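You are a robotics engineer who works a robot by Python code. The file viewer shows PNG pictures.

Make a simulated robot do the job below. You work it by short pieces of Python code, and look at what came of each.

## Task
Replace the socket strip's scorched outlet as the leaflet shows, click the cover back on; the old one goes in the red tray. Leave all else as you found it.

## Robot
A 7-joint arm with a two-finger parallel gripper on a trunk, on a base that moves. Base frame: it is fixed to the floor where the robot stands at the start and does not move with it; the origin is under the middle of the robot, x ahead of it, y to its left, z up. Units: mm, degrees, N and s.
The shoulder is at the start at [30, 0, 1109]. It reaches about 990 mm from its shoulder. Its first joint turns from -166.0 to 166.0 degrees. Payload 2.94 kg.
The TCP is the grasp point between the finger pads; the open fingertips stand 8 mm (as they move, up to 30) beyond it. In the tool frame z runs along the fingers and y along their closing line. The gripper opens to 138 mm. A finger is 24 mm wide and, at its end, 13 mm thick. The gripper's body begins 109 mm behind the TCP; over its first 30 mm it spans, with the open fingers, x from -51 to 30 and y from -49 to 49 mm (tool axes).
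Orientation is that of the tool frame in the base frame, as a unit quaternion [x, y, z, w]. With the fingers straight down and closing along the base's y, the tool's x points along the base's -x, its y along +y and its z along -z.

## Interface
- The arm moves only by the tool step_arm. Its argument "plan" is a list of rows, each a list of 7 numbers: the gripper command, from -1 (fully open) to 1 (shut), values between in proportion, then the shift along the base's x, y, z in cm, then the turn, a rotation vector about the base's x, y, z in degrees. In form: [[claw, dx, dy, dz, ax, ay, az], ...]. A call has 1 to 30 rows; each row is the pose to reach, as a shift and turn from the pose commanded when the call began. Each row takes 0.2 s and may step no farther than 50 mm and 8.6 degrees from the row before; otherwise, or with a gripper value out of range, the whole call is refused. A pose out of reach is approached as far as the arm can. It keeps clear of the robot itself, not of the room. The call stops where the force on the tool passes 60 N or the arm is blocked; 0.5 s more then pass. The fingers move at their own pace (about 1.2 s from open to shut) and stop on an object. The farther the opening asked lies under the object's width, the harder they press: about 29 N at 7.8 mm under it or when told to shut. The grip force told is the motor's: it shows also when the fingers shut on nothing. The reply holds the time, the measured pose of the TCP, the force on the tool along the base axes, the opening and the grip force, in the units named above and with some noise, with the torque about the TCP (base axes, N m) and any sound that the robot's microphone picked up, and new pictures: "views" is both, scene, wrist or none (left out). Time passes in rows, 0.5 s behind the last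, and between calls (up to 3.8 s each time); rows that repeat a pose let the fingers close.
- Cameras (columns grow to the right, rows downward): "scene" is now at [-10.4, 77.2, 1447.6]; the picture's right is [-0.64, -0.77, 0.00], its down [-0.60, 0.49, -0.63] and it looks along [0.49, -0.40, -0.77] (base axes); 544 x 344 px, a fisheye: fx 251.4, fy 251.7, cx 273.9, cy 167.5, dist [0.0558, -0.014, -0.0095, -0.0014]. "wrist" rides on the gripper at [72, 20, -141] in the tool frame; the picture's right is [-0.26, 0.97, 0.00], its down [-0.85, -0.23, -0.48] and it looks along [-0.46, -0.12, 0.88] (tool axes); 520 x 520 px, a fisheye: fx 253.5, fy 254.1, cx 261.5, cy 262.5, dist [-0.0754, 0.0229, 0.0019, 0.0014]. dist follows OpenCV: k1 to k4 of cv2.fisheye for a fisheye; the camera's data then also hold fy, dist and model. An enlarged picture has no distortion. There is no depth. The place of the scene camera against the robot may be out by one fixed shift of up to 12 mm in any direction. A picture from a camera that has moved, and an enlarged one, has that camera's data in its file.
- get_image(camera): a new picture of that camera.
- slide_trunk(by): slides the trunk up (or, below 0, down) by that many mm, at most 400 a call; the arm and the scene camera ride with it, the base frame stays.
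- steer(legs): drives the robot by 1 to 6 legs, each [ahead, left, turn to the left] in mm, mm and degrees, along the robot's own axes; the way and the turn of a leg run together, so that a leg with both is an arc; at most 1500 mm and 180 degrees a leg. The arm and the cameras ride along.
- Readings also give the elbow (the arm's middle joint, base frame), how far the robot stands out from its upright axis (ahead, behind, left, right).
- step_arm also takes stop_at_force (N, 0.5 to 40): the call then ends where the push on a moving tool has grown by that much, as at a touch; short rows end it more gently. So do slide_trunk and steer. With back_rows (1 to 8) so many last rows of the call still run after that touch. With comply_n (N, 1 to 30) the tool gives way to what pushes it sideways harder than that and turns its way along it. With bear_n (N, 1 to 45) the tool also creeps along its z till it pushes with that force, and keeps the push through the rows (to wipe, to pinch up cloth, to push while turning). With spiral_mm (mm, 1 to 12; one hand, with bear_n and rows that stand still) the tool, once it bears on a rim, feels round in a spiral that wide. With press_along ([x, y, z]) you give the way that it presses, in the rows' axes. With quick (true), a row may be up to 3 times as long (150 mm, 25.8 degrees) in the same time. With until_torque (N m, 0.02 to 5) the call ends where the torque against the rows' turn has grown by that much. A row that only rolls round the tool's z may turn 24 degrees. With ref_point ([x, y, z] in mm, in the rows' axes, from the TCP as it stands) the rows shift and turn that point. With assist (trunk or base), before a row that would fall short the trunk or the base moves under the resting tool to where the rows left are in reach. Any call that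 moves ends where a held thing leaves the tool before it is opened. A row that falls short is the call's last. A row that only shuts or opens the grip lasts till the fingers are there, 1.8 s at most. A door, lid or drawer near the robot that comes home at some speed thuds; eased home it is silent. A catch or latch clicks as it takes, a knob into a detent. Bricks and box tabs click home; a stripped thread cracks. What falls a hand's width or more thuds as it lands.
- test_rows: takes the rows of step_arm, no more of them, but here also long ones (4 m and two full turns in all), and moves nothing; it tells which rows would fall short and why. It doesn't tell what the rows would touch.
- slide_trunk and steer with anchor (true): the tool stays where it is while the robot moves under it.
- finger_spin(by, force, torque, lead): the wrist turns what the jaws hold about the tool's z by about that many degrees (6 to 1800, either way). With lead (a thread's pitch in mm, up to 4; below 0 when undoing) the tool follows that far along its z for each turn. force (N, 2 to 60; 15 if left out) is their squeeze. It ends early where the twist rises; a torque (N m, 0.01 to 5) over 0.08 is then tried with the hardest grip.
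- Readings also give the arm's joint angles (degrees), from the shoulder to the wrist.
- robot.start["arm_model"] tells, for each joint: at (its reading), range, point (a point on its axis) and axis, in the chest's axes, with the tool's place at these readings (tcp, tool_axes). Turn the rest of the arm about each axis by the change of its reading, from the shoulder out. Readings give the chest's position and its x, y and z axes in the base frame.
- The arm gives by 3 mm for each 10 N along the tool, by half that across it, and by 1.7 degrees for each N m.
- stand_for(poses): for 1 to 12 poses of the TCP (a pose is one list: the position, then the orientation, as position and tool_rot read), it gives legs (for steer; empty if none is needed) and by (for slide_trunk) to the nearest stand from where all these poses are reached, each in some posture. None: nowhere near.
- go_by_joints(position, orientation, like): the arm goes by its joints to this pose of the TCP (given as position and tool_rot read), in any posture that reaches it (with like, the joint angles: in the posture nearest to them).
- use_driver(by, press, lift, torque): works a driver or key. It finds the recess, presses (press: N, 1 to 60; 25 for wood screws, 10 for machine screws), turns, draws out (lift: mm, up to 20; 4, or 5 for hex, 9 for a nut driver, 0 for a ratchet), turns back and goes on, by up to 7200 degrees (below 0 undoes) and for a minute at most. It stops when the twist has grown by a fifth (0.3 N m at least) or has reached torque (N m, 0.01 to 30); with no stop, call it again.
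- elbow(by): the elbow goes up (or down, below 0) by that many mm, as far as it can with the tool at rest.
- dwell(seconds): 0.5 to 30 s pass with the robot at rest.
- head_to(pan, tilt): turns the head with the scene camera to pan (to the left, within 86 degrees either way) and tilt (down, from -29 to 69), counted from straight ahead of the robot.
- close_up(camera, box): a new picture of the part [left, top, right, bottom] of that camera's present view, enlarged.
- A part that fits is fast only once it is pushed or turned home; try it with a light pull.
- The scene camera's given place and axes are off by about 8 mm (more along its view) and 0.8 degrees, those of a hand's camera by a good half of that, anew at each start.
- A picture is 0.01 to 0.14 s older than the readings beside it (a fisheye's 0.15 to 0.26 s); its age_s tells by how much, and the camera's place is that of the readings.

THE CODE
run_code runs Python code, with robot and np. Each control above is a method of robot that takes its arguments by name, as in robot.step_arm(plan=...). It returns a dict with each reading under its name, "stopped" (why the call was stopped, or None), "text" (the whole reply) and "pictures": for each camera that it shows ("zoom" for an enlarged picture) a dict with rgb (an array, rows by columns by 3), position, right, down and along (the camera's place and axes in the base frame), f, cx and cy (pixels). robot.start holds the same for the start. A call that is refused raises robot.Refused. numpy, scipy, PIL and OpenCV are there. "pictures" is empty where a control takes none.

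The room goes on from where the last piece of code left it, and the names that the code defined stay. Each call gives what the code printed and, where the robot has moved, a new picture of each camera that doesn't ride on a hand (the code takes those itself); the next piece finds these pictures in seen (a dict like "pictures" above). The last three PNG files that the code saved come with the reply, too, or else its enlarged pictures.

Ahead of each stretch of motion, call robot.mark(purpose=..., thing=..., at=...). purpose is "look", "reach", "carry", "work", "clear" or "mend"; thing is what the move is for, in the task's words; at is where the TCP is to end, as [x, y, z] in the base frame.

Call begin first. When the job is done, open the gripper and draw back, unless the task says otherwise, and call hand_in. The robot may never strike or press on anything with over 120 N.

Request:
begin()

```text
The code runs in /workdir/runs/start0.
time_s: 0.0
position: [337.5, -317.0, 962.5]
tool_rot: [0.0, 1.0, 0.0, 0.0]
force: [0.2, 0.8, -0.1]
ft_torque: [-0.02, -0.02, -0.01]
finger_gap: 138.0
grasp_force: 0.1
joint angles: [50.1, 19.8, 5.1, 110.7, -2.3, 49.5, -43.9]
elbow: [132.1, -117.2, 1437.8]
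trunk travel left (down, up): [-329.0, 125.0]
robot x, y, heading: [-0.2, 0.9, -0.0]
stands out: [391.0, 283.0, 283.0, 410.0]
chest position: [0.3, 0.5, 1108.8]
chest axes: [[1.0, 0.0, 0.0], [0.0, 1.0, 0.0], [0.0, 0.0, 1.0]]
head pan, tilt: [-39.7, 50.8]
at 0 s; pictures: scene
```

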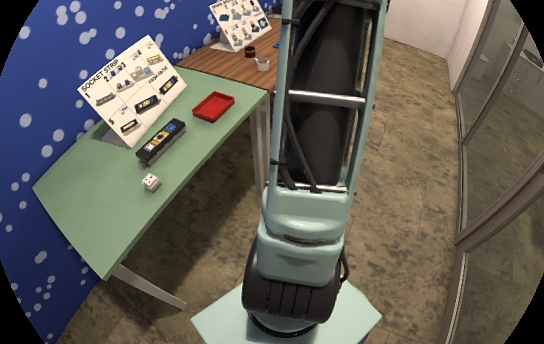

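```python
print(robot.start.keys())
print(robot.start['text'])
print(robot.start['arm_model'])
from PIL import Image
p=robot.start['pictures']['scene']
print({k:v for k,v in p.items() if k!='rgb'})
r=robot.close_up(camera='scene',box=[70,25,200,155])
Image.fromarray(r['pictures']['zoom']['rgb']).save('a.png')
print(r['text'])
r=robot.close_up(camera='scene',box=[120,105,210,195])
Image.fromarray(r['pictures']['zoom']['rgb']).save('b.png')
r=robot.get_image(camera='wrist')
Image.fromarray(r['pictures']['wrist']['rgb']).save('c.png')
print({k:v for k,v in r['pictures']['wrist'].items() if k!='rgb'})
```

```text
dict_keys(['stopped', 'text', 'time_s', 'position', 'tool_rot', 'force', 'ft_torque', 'finger_gap', 'grasp_force', 'joint angles', 'elbow', 'trunk travel left (down, up)', 'robot x, y, heading', 'stands out', 'chest position', 'chest axes', 'head pan, tilt', 'pictures', 'arm_model'])
time_s: 0.0
position: [337.5, -317.0, 962.5]
tool_rot: [0.0, 1.0, 0.0, 0.0]
force: [0.2, 0.8, -0.1]
ft_torque: [-0.02, -0.02, -0.01]
finger_gap: 138.0
grasp_force: 0.1
joint angles: [50.1, 19.8, 5.1, 110.7, -2.3, 49.5, -43.9]
elbow: [132.1, -117.2, 1437.8]
trunk travel left (down, up): [-329.0, 125.0]
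robot x, y, heading: [-0.2, 0.9, -0.0]
stands out: [391.0, 283.0, 283.0, 410.0]
chest position: [0.3, 0.5, 1108.8]
chest axes: [[1.0, 0.0, 0.0], [0.0, 1.0, 0.0], [0.0, 0.0, 1.0]]
head pan, tilt: [-39.7, 50.8]
{'at': [50.14, 19.84, 5.11, 110.74, -2.27, 49.53, -43.88], 'range': [[-164.0, 164.0], [-84.0, 118.0], [-147.0, 147.0], [2.0, 147.0], [-164.0, 164.0], [-115.0, 115.0], [-172.0, 172.0]], 'point': [[30.0, 0.0, -140.0], [30.0, 0.0, 0.0], [53.5, -28.1, 101.6], [131.2, -116.4, 327.1], [207.6, -191.8, 280.4], [338.2, -317.3, 125.9], [338.2, -317.3, 55.9]], 'axis': [[0.0, 0.0, -1.0], [0.7677, 0.6409, 0.0], [0.2175, -0.2605, 0.9407], [0.711, 0.7026, 0.0302], [0.5484, -0.5271, -0.6491], [0.693, 0.7209, 0.0001], [0.0, 0.0001, -1.0]], 'slides': [False, False, False, False, False, False, False], 'tcp': [338.2, -317.2, -146.1], 'tool_axes': [[-1.0, -0.0001, 0.0], [-0.0001, 1.0, 0.0001], [0.0, 0.0001, -1.0]]}
{'position': array([ -10.4,   77.2, 1447.6]), 'right': array([-0.6389, -0.7693,  0.    ]), 'down': array([-0.5959,  0.4949, -0.6325]), 'along': array([ 0.4866, -0.4041, -0.7746]), 'f': 251.4, 'cx': 273.9, 'cy': 167.5, 'fy': 251.7, 'dist': array([ 0.0558, -0.014 , -0.0095, -0.0014]), 'model': 'fisheye', 'age_s': 0.23}
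2.49 times; it has an f, cx and cy of its own
{'position': array([ 266.1, -297.9, 1103.6]), 'right': array([ 2.615e-01,  9.652e-01, -9.000e-04]), 'down': array([ 0.8483, -0.2294,  0.4772]), 'along': array([ 0.4604, -0.1255, -0.8788]), 'f': 253.5, 'cx': 261.5, 'cy': 262.5, 'fy': 254.1, 'dist': array([-0.0754,  0.0229,  0.0019,  0.0014]), 'model': 'fisheye', 'age_s': 0.218}
at 0 s; pictures: a.png, b.png, c.png
```

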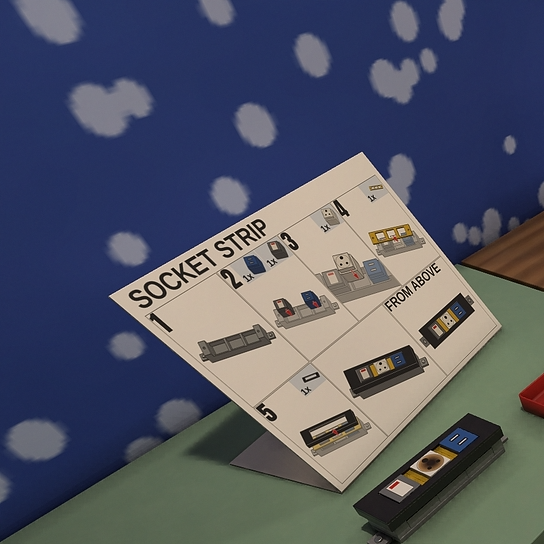

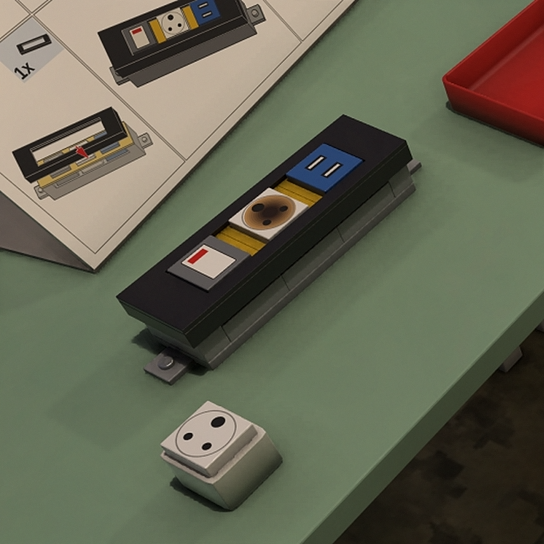

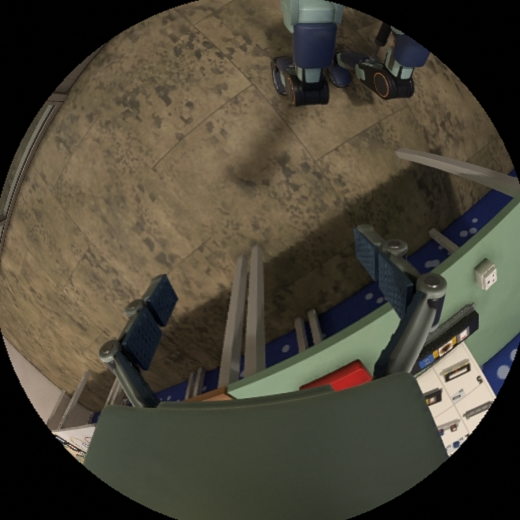

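```python
def zoom(box,name,cam='scene',up=1):
    r=robot.close_up(camera=cam,box=box)
    p=r['pictures']['zoom']
    im=Image.fromarray(p['rgb'])
    if up!=1: im=im.resize((int(im.width*up),int(im.height*up)),Image.LANCZOS)
    im.save(name)
    return p
za=zoom([95,60,145,110],'a.png',up=1.8)
zb=zoom([125,45,175,95],'b.png',up=1.8)
zc=zoom([110,90,165,145],'c.png',up=1.8)
print({k:v for k,v in za.items() if k!='rgb'})
```

```text
{'position': array([ -10.4,   77.2, 1447.6]), 'right': array([-0.6389, -0.7693,  0.    ]), 'down': array([-0.5959,  0.4949, -0.6325]), 'along': array([ 0.4866, -0.4041, -0.7746]), 'f': 1635.1, 'cx': 1465.5, 'cy': 917.0, 'age_s': 0.23}
at 0 s; pictures: a.png, b.png, c.png
```

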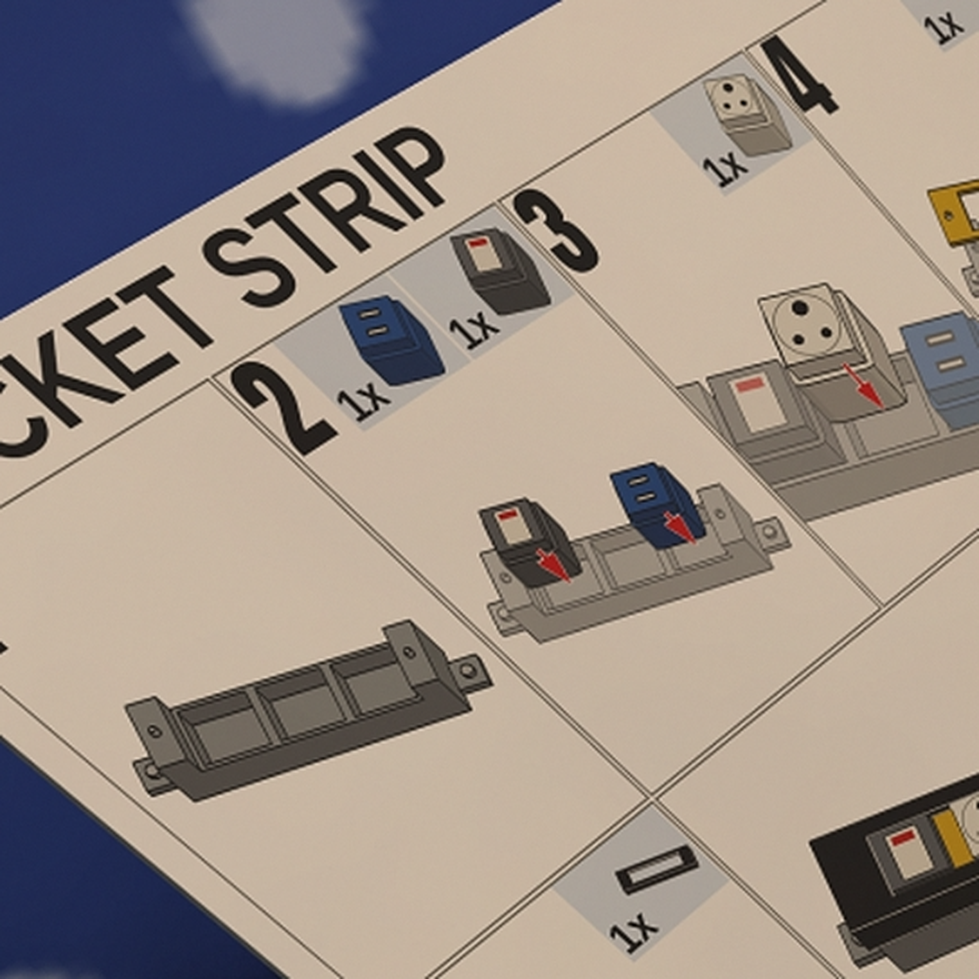

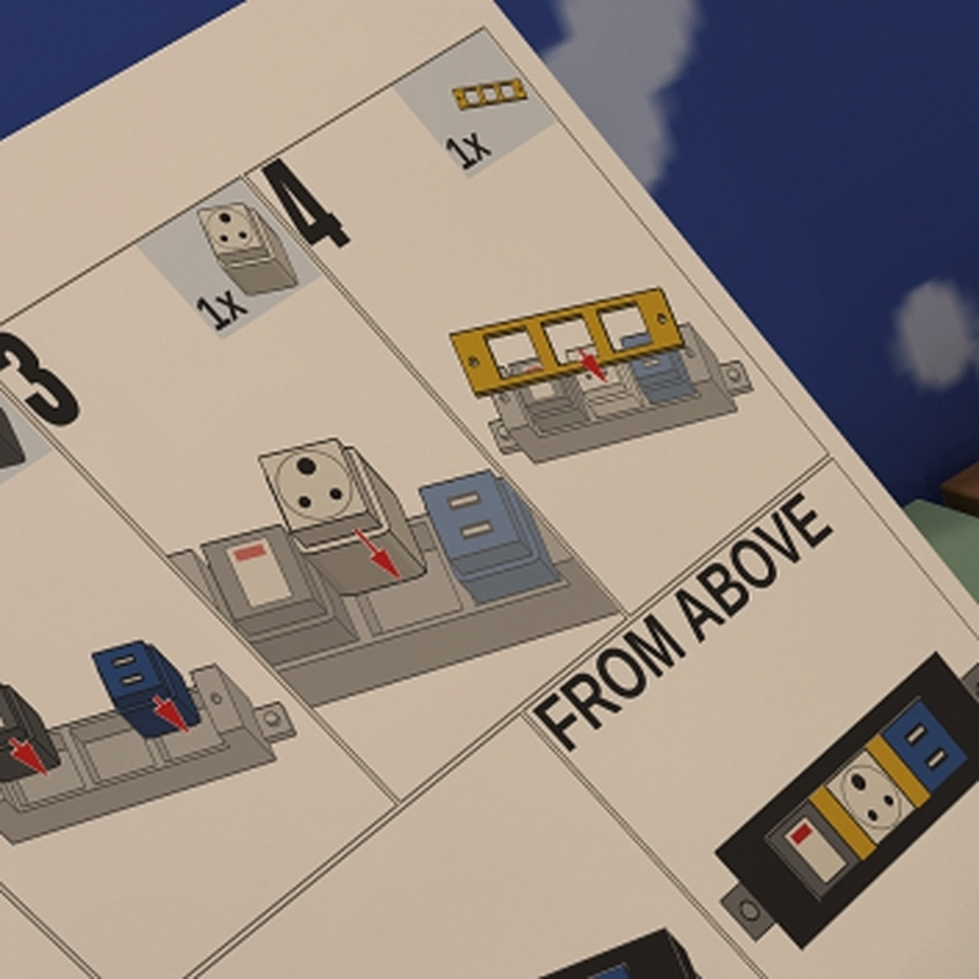

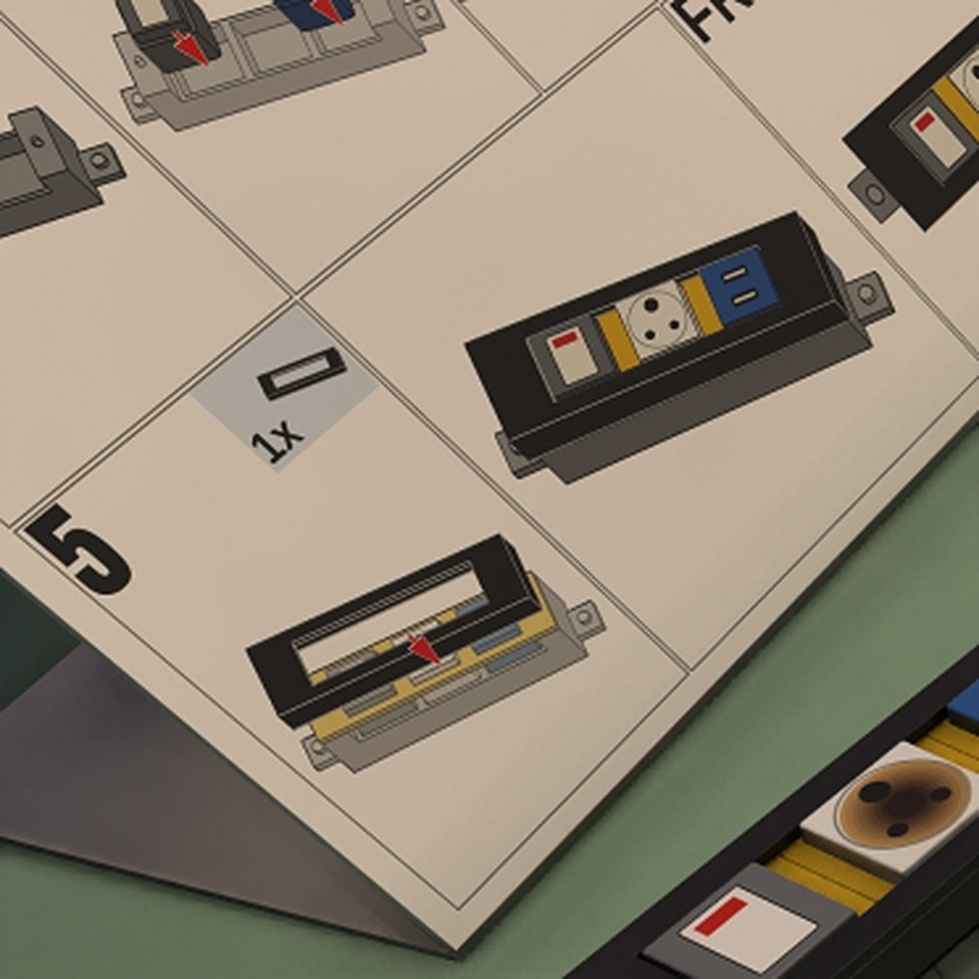

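```python
import cv2
from scipy.spatial.transform import Rotation as Rot
def ray(p,u,v):
    fy=p.get('fy',p['f'])
    x=(u-p['cx'])/p['f']; y=(v-p['cy'])/fy
    if p.get('model')=='fisheye':
        td=np.hypot(x,y); k=p['dist']; t=td
        for _ in range(30):
            t-= (t*(1+k[0]*t**2+k[1]*t**4+k[2]*t**6+k[3]*t**8)-td)/(1+3*k[0]*t**2+5*k[1]*t**4+7*k[2]*t**6+9*k[3]*t**8)
        d=np.array([np.sin(t)*x/max(td,1e-9),np.sin(t)*y/max(td,1e-9),np.cos(t)])
    else:
        d=np.array([x,y,1.]); d/=np.linalg.norm(d)
    w=d[0]*np.array(p['right'])+d[1]*np.array(p['down'])+d[2]*np.array(p['along'])
    return np.array(p['position'],float),w/np.linalg.norm(w)
def proj(p,P):
    P=np.atleast_2d(P).astype(float)-p['position']
    c=np.stack([P@p['right'],P@p['down'],P@p['along']],1)
    fy=p.get('fy',p['f'])
    if p.get('model')=='fisheye':
        r=np.hypot(c[:,0],c[:,1]); t=np.arctan2(r,c[:,2]); k=p['dist']
        td=t*(1+k[0]*t**2+k[1]*t**4+k[2]*t**6+k[3]*t**8)
        x=td*c[:,0]/r; y=td*c[:,1]/r
    else:
        x=c[:,0]/c[:,2]; y=c[:,1]/c[:,2]
    return np.stack([p['cx']+p['f']*x,p['cy']+fy*y],1)
def onz(p,u,v,z):
    o,d=ray(p,u,v); return o+d*(z-o[2])/d[2]
def tri(obs):
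    A=np.zeros((3,3));b=np.zeros(3)
    rs=[ray(*o) for o in obs]
    for o,d in rs:
        M=np.eye(3)-np.outer(d,d);A+=M;b+=M@o
    X=np.linalg.solve(A,b)
    return X,[round(float(np.linalg.norm(np.cross(X-o,d))),2) for o,d in rs]
np.set_printoptions(precision=1,suppress=True)
S0=robot.start['pictures']['scene']
s1=zoom([128,112,192,196],'a.png',up=1.8)
w1=zoom([455,245,515,305],'b.png',cam='wrist',up=1.8)
w2=zoom([405,295,495,385],'c.png',cam='wrist',up=1.8)
for q in (s1,w1,w2): print(q['rgb'].shape,q['f'],q['cx'],q['cy'])
W0=robot.get_image(camera='wrist')['pictures']['wrist']
print(tri([(S0,150,179),(W0,489,276)]))
```

```text
(544, 544, 3) 1455.4 991.5 360.8
(520, 520, 3) 668.2 -680.1 199.9
(520, 520, 3) 488.7 -322.5 3.0
(array([575.4,  98.5, 832.4]), [15.55, 15.55])
at 0 s; pictures: a.png, b.png, c.png
```

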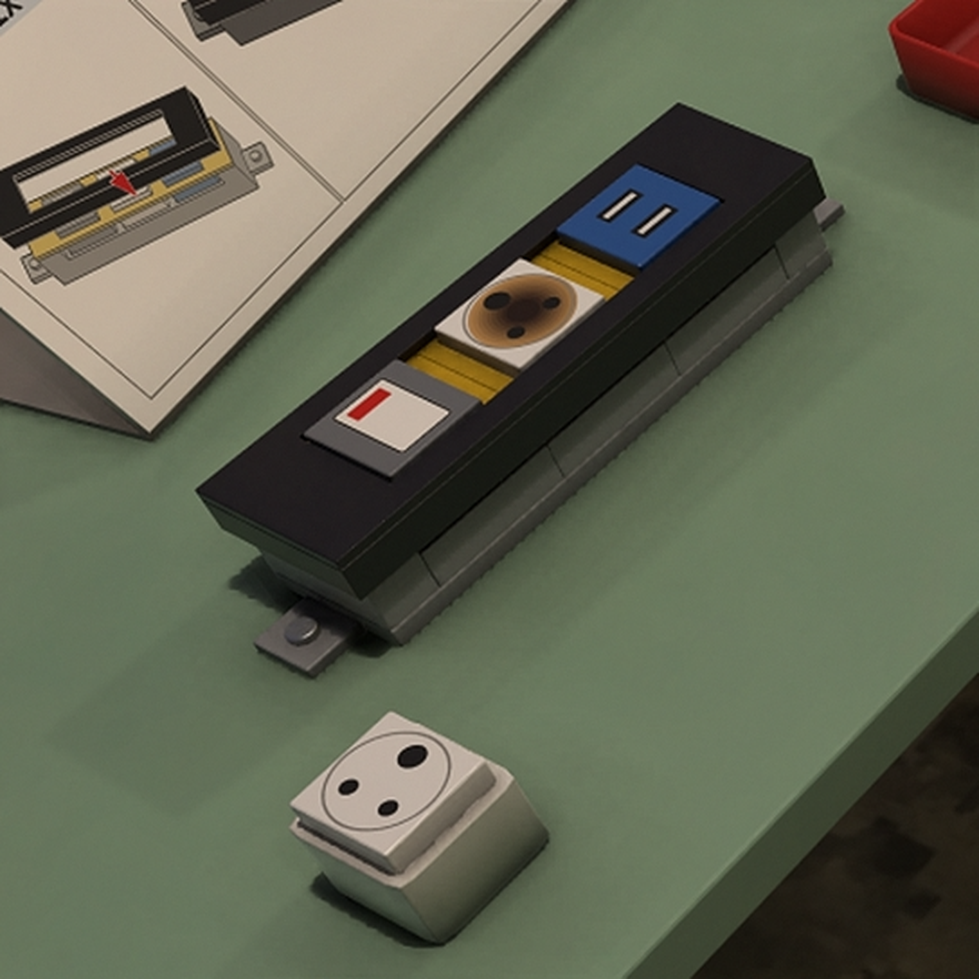

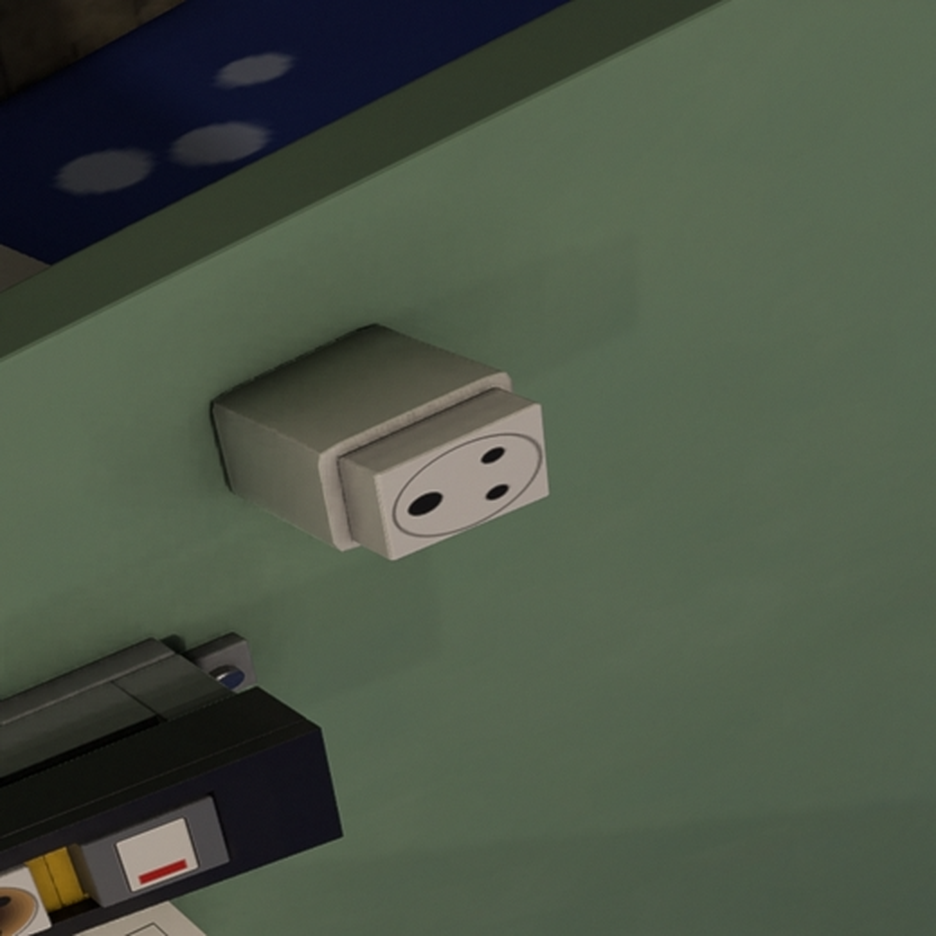

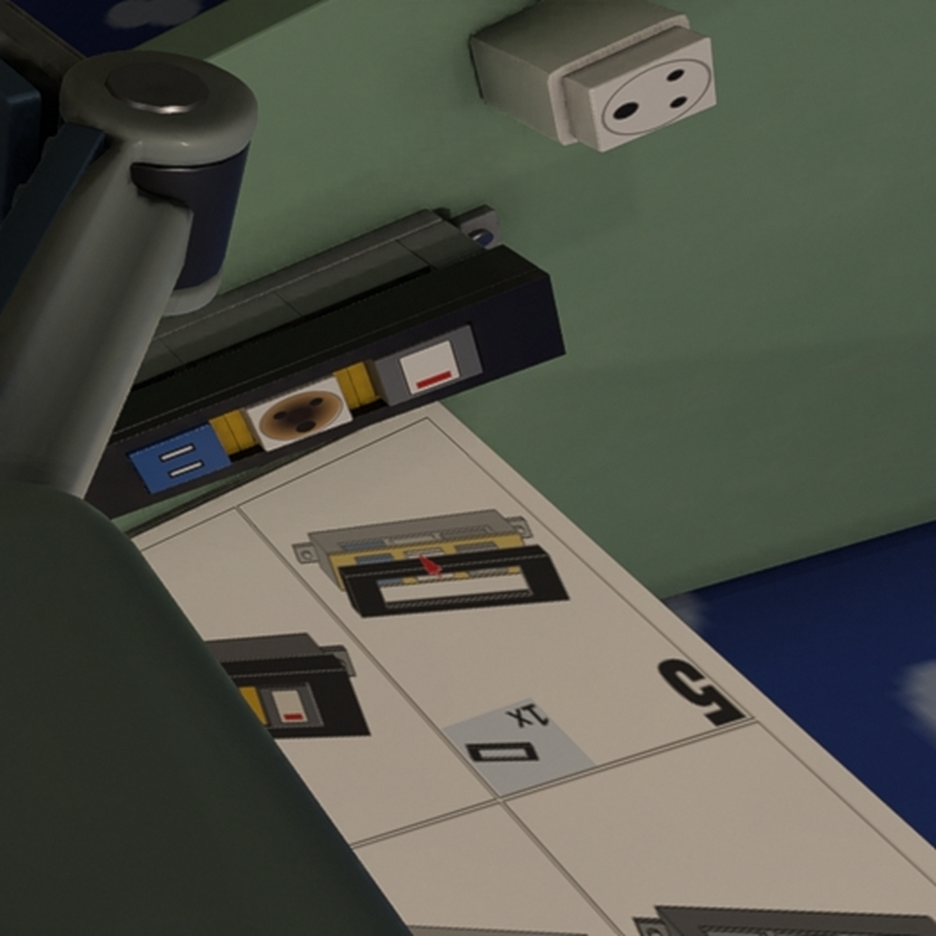

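```python
def U(p,u,v,k=1.8): return (p,(u+0.5)/k-0.5,(v+0.5)/k-0.5)
pts={'big':[U(s1,412,756),U(w1,425,503)],
's1':[U(s1,388,807),U(w1,493,455)],
's2':[U(s1,348,787),U(w1,497,492)],
'A':[U(s1,391,712),U(w1,393,559)],
'B':[U(s1,494,767),U(w1,378,474)],
'C':[U(s1,391,860),U(w1,541,404)],
'D':[U(s1,290,803),U(w1,549,493)],
'Bbot':[U(s1,549,840),U(w1,213,403)],
'Cbot':[U(s1,441,943),U(w1,376,324)],
'cov_fl':[U(s1,341,567),U(w1,321,728)],
'cov_rl':[U(s1,196,490),U(w1,343,835)],
'old_big':[U(s1,497,301),U(w2,305,426)],
'blue_fr':[U(s1,724,201),U(w2,129,453)],
'blue_rr':[U(s1,638,164),U(w2,151,493)],
'tab':[U(s1,313,676),U(w1,236,633)],
}
for k,o in pts.items(): print(k,*tri(o))
```

```text
big [581.6  92.4 836.8] [11.75, 11.75]
s1 [568.4 104.4 836.7] [11.68, 11.68]
s2 [582.9 110.6 836.5] [11.68, 11.68]
A [601.7  91.1 836.5] [11.71, 11.71]
B [565.5  75.6 836.3] [10.13, 10.13]
C [552.6 110.5 835.7] [10.44, 10.44]
D [587.8 125.4 836.1] [11.94, 11.94]
Bbot [566.4  73.3 796.4] [10.59, 10.59]
Cbot [550.1 112.1 796.5] [11.5, 11.5]
cov_fl [659.3  82.2 843.6] [11.19, 11.19]
cov_rl [716.5 105.5 843.9] [12.72, 12.72]
old_big [736.4   1.3 846.1] [12.6, 12.6]
blue_fr [733.6 -77.  847.4] [12.42, 12.42]
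blue_rr [771.1 -62.6 846.6] [12.6, 12.6]
tab [669.6 105.6 798.4] [12.38, 12.38]
at 0 s; pictures: none, as the robot has not moved
```

```python
def topview(p,z,x0,x1,y0,y1,s=1.0,name=None,grid=100):
    # picture: up = +x, left = +y
    xs=np.arange(x1,x0,-1/s); ys=np.arange(y1,y0,-1/s)
    X,Y=np.meshgrid(xs,ys,indexing='ij')
    uv=proj(p,np.stack([X.ravel(),Y.ravel(),np.full(X.size,z)],1)).astype(np.float32)
    im=cv2.remap(p['rgb'],uv[:,0].reshape(X.shape),uv[:,1].reshape(X.shape),cv2.INTER_CUBIC)
    im=np.ascontiguousarray(im)
    if grid:
        for x in np.arange(np.ceil(x0/grid)*grid,x1,grid):
            r=int((x1-x)*s); cv2.line(im,(0,r),(im.shape[1],r),(255,255,0),1); cv2.putText(im,str(int(x)),(2,r-2),0,0.4,(255,255,255),1)
        for y in np.arange(np.ceil(y0/grid)*grid,y1,grid):
            c=int((y1-y)*s); cv2.line(im,(c,0),(c,im.shape[0]),(255,255,0),1); cv2.putText(im,str(int(y)),(c+2,12),0,0.4,(255,255,255),1)
    if name: Image.fromarray(im).save(name)
    return im
sA=zoom([25,20,285,300],'a.png',up=1.8)
topview(sA,796,200,1300,-700,600,s=0.8,name='b.png')
for n,(u,v) in dict(near=(107,279),far=(268,92),backl=(33,188),leaf_l=(131,149),leaf_r=(187,86),tray=(214,108)).items(): print(n,onz(S0,u,v,796))
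s2=zoom([180,80,250,135],'c.png',up=1.5)
```

```text
near [387.6 365.9 796. ]
far [ 759.7 -527.1  796. ]
backl [972.4 605.4 796. ]
leaf_l [832.7 111.8 796. ]
leaf_r [1077.9 -264.2  796. ]
tray [ 818.8 -275.4  796. ]
at 0 s; pictures: a.png, b.png, c.png
```

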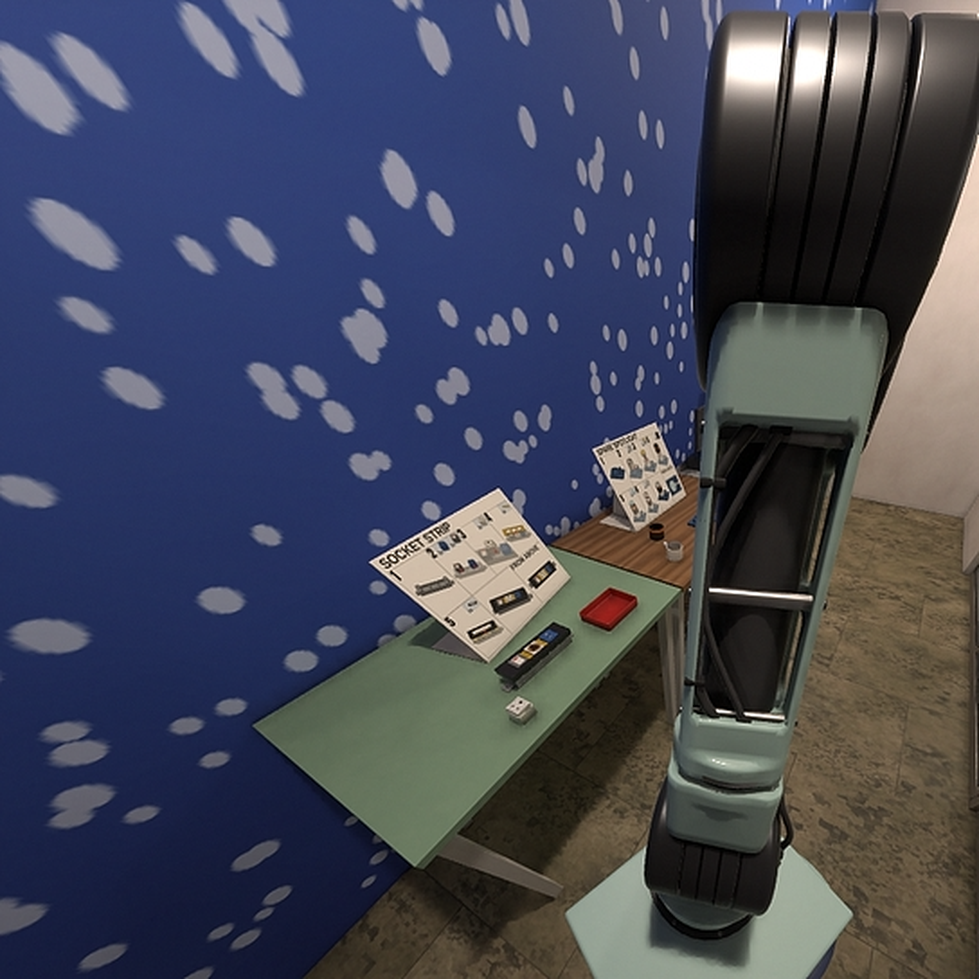

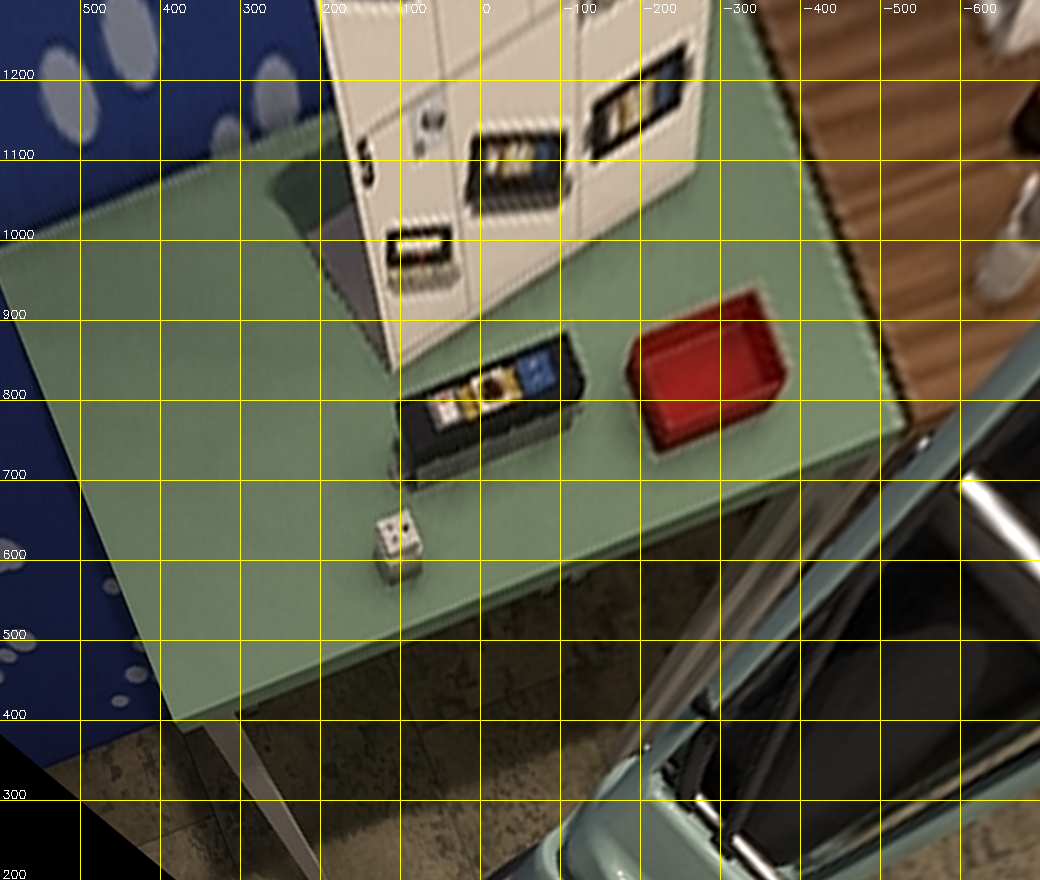

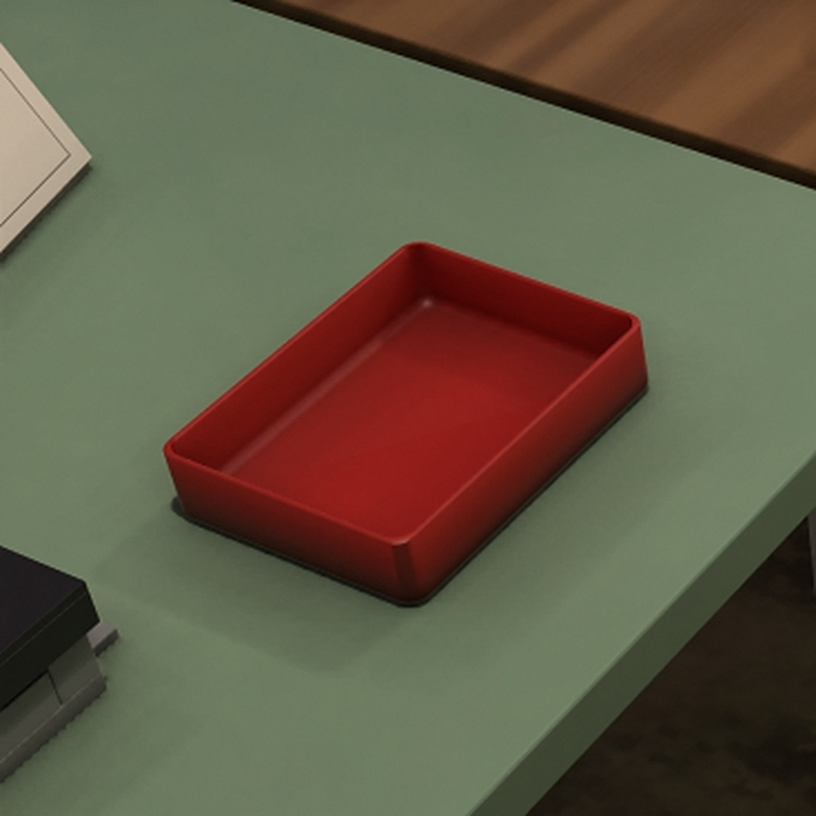

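```python
robot.mark(purpose='reach',thing="socket strip",at=[690,-334,962])
r=robot.steer(legs=[[223,-213,21.9]])
print(r['text'])
S1=r['pictures']['scene']
print({k:v for k,v in S1.items() if k!='rgb'})
W1=robot.get_image(camera='wrist')['pictures']['wrist']
Image.fromarray(W1['rgb']).save('a.png')
```

```text
time_s: 2.6
position: [692.9, -326.1, 963.7]
tool_rot: [-0.195, 0.981, 0.001, 0.0]
force: [-0.3, 0.5, 0.4]
ft_torque: [0.03, 0.04, 0.0]
finger_gap: 138.0
grasp_force: 0.2
joint angles: [50.1, 19.8, 5.1, 110.7, -2.3, 49.6, -43.9]
elbow: [422.7, -223.4, 1435.8]
trunk travel left (down, up): [-329.0, 125.0]
robot x, y, heading: [256.7, -161.5, 22.4]
stands out: [391.0, 283.0, 283.0, 410.0]
chest position: [258.8, -163.1, 1108.6]
chest axes: [[0.9242, 0.382, 0.0001], [-0.382, 0.9242, 0.0], [-0.0001, 0.0, 1.0]]
head pan, tilt: [-39.7, 50.8]
{'position': array([ 219.7,  -95.8, 1447.6]), 'right': array([-0.3, -1. ,  0. ]), 'down': array([-0.7,  0.2, -0.6]), 'along': array([ 0.6, -0.2, -0.8]), 'f': 251.4, 'cx': 273.9, 'cy': 167.5, 'fy': 251.7, 'dist': array([ 0.1, -0. , -0. , -0. ]), 'model': 'fisheye', 'age_s': 0.211}
at 3 s; pictures: scene, a.png
```

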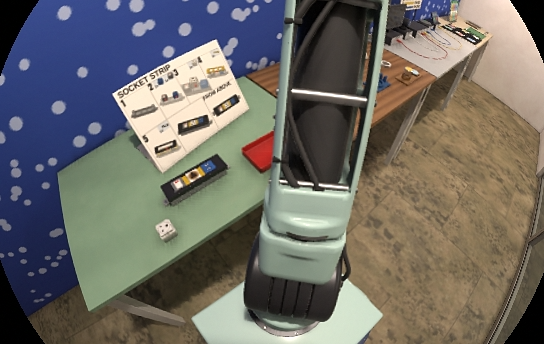

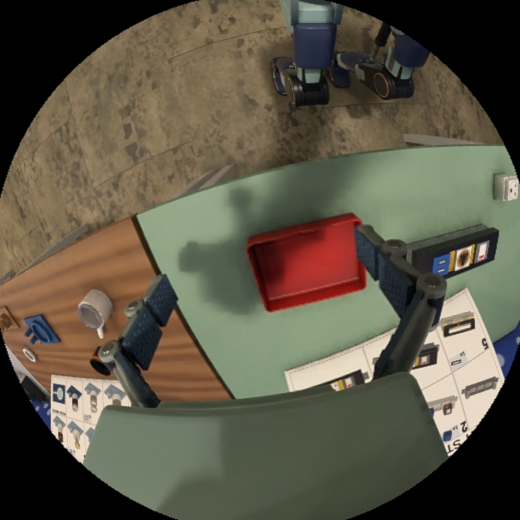

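```python
np.set_printoptions(precision=2,suppress=True)
R1=r
s3=zoom([155,143,235,223],'a.png',up=1.8)
w3=zoom([405,205,505,305],'b.png',cam='wrist',up=1.8)
w4=zoom([478,165,518,205],'c.png',cam='wrist',up=1.8)
```

```text
at 3 s; pictures: a.png, b.png, c.png
```

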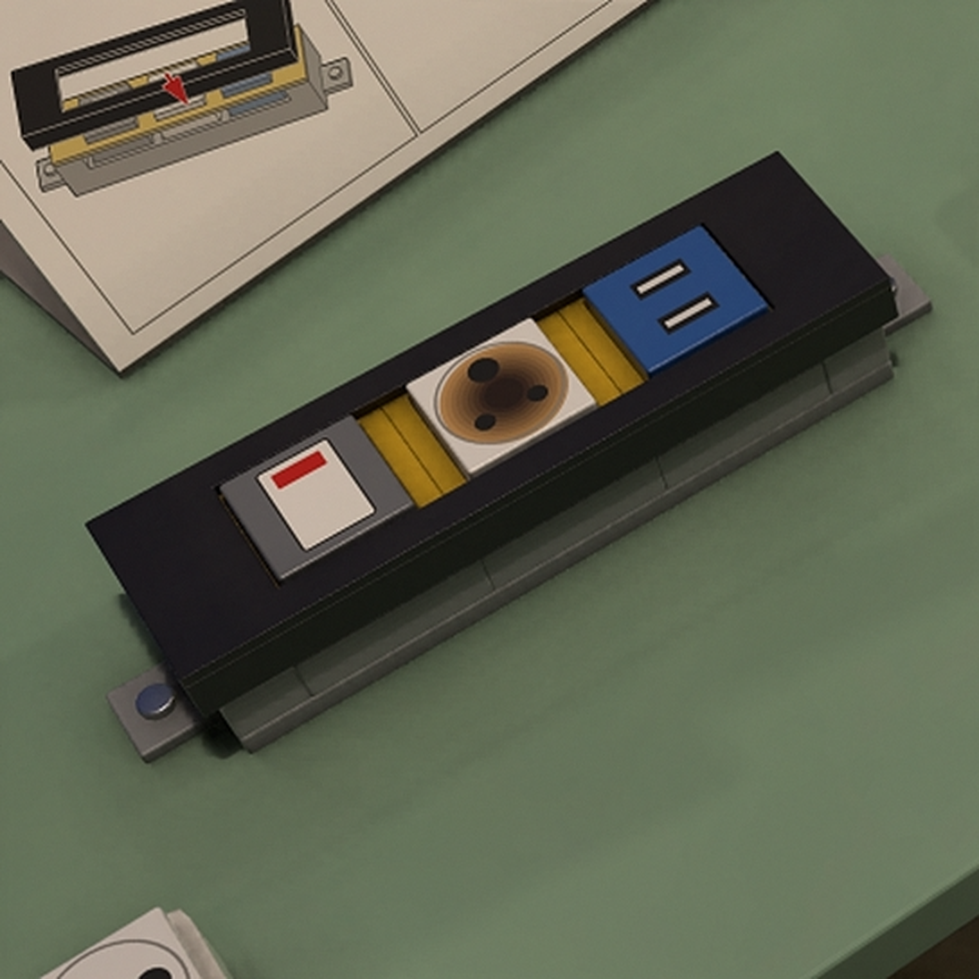

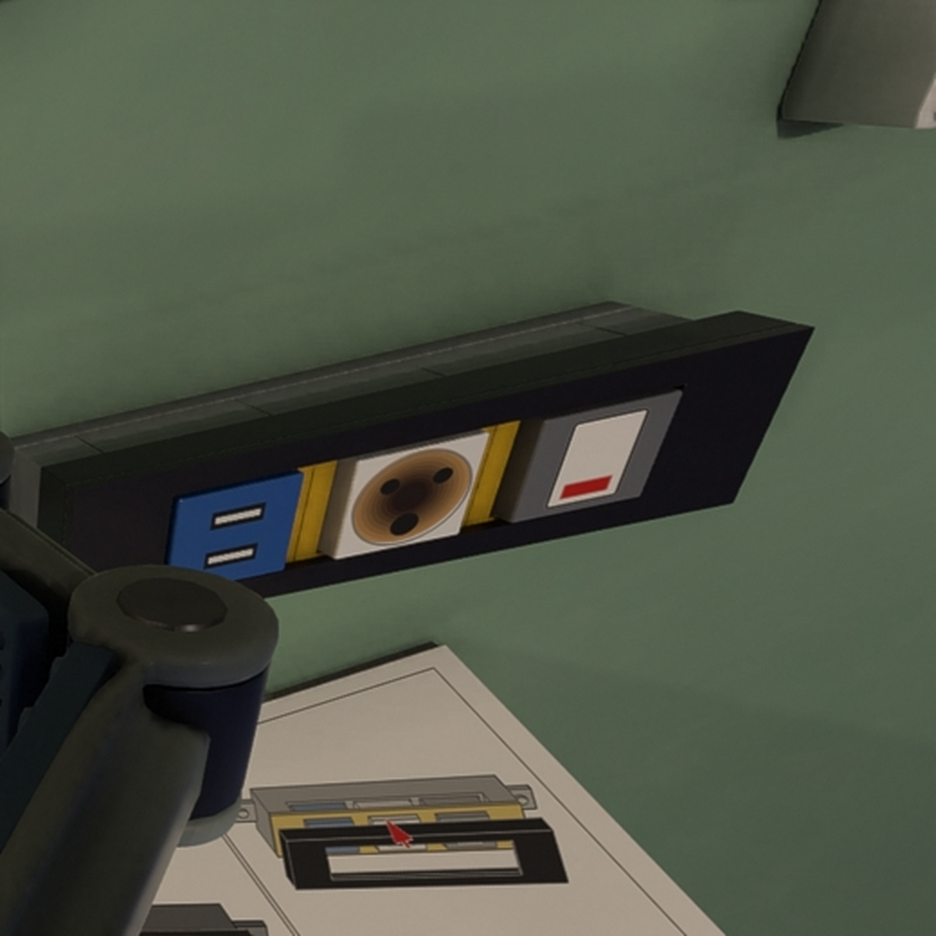

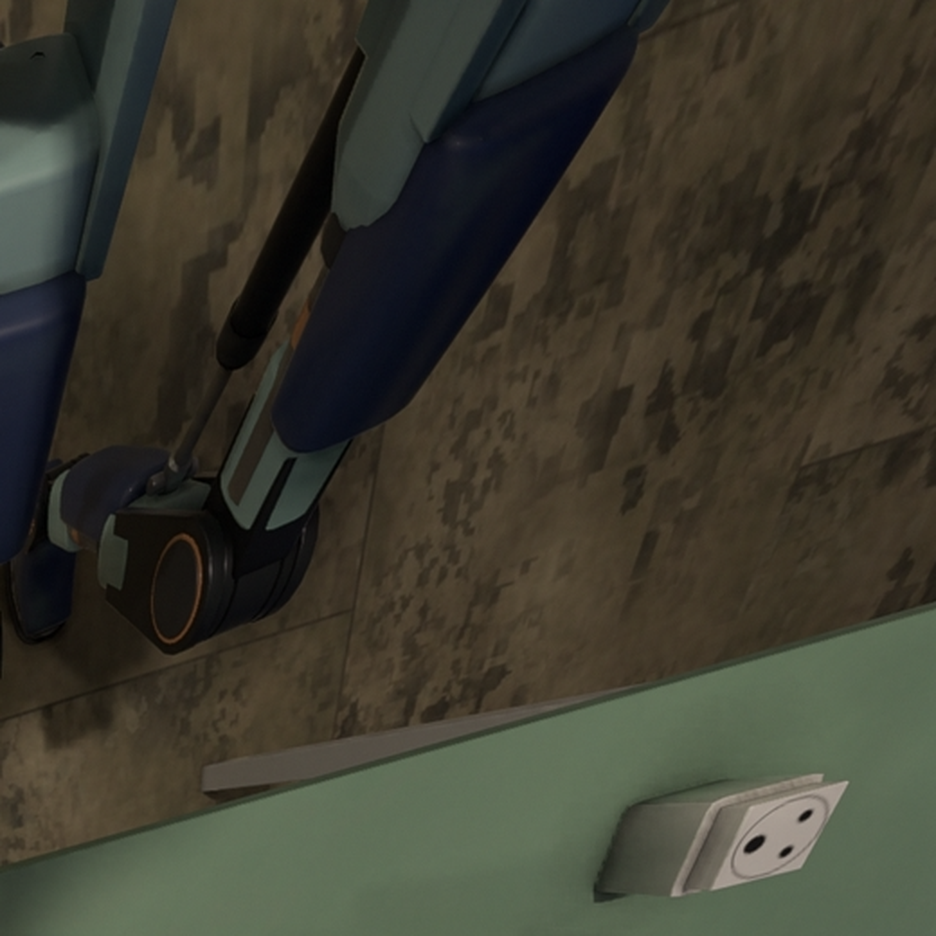

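```python
s4=zoom([145,208,189,252],'a.png',up=1.8)
s5=zoom([160,45,240,125],'b.png',up=1.8)
s6=zoom([115,80,215,175],'c.png',up=1.8)
```

```text
at 3 s; pictures: a.png, b.png, c.png
```

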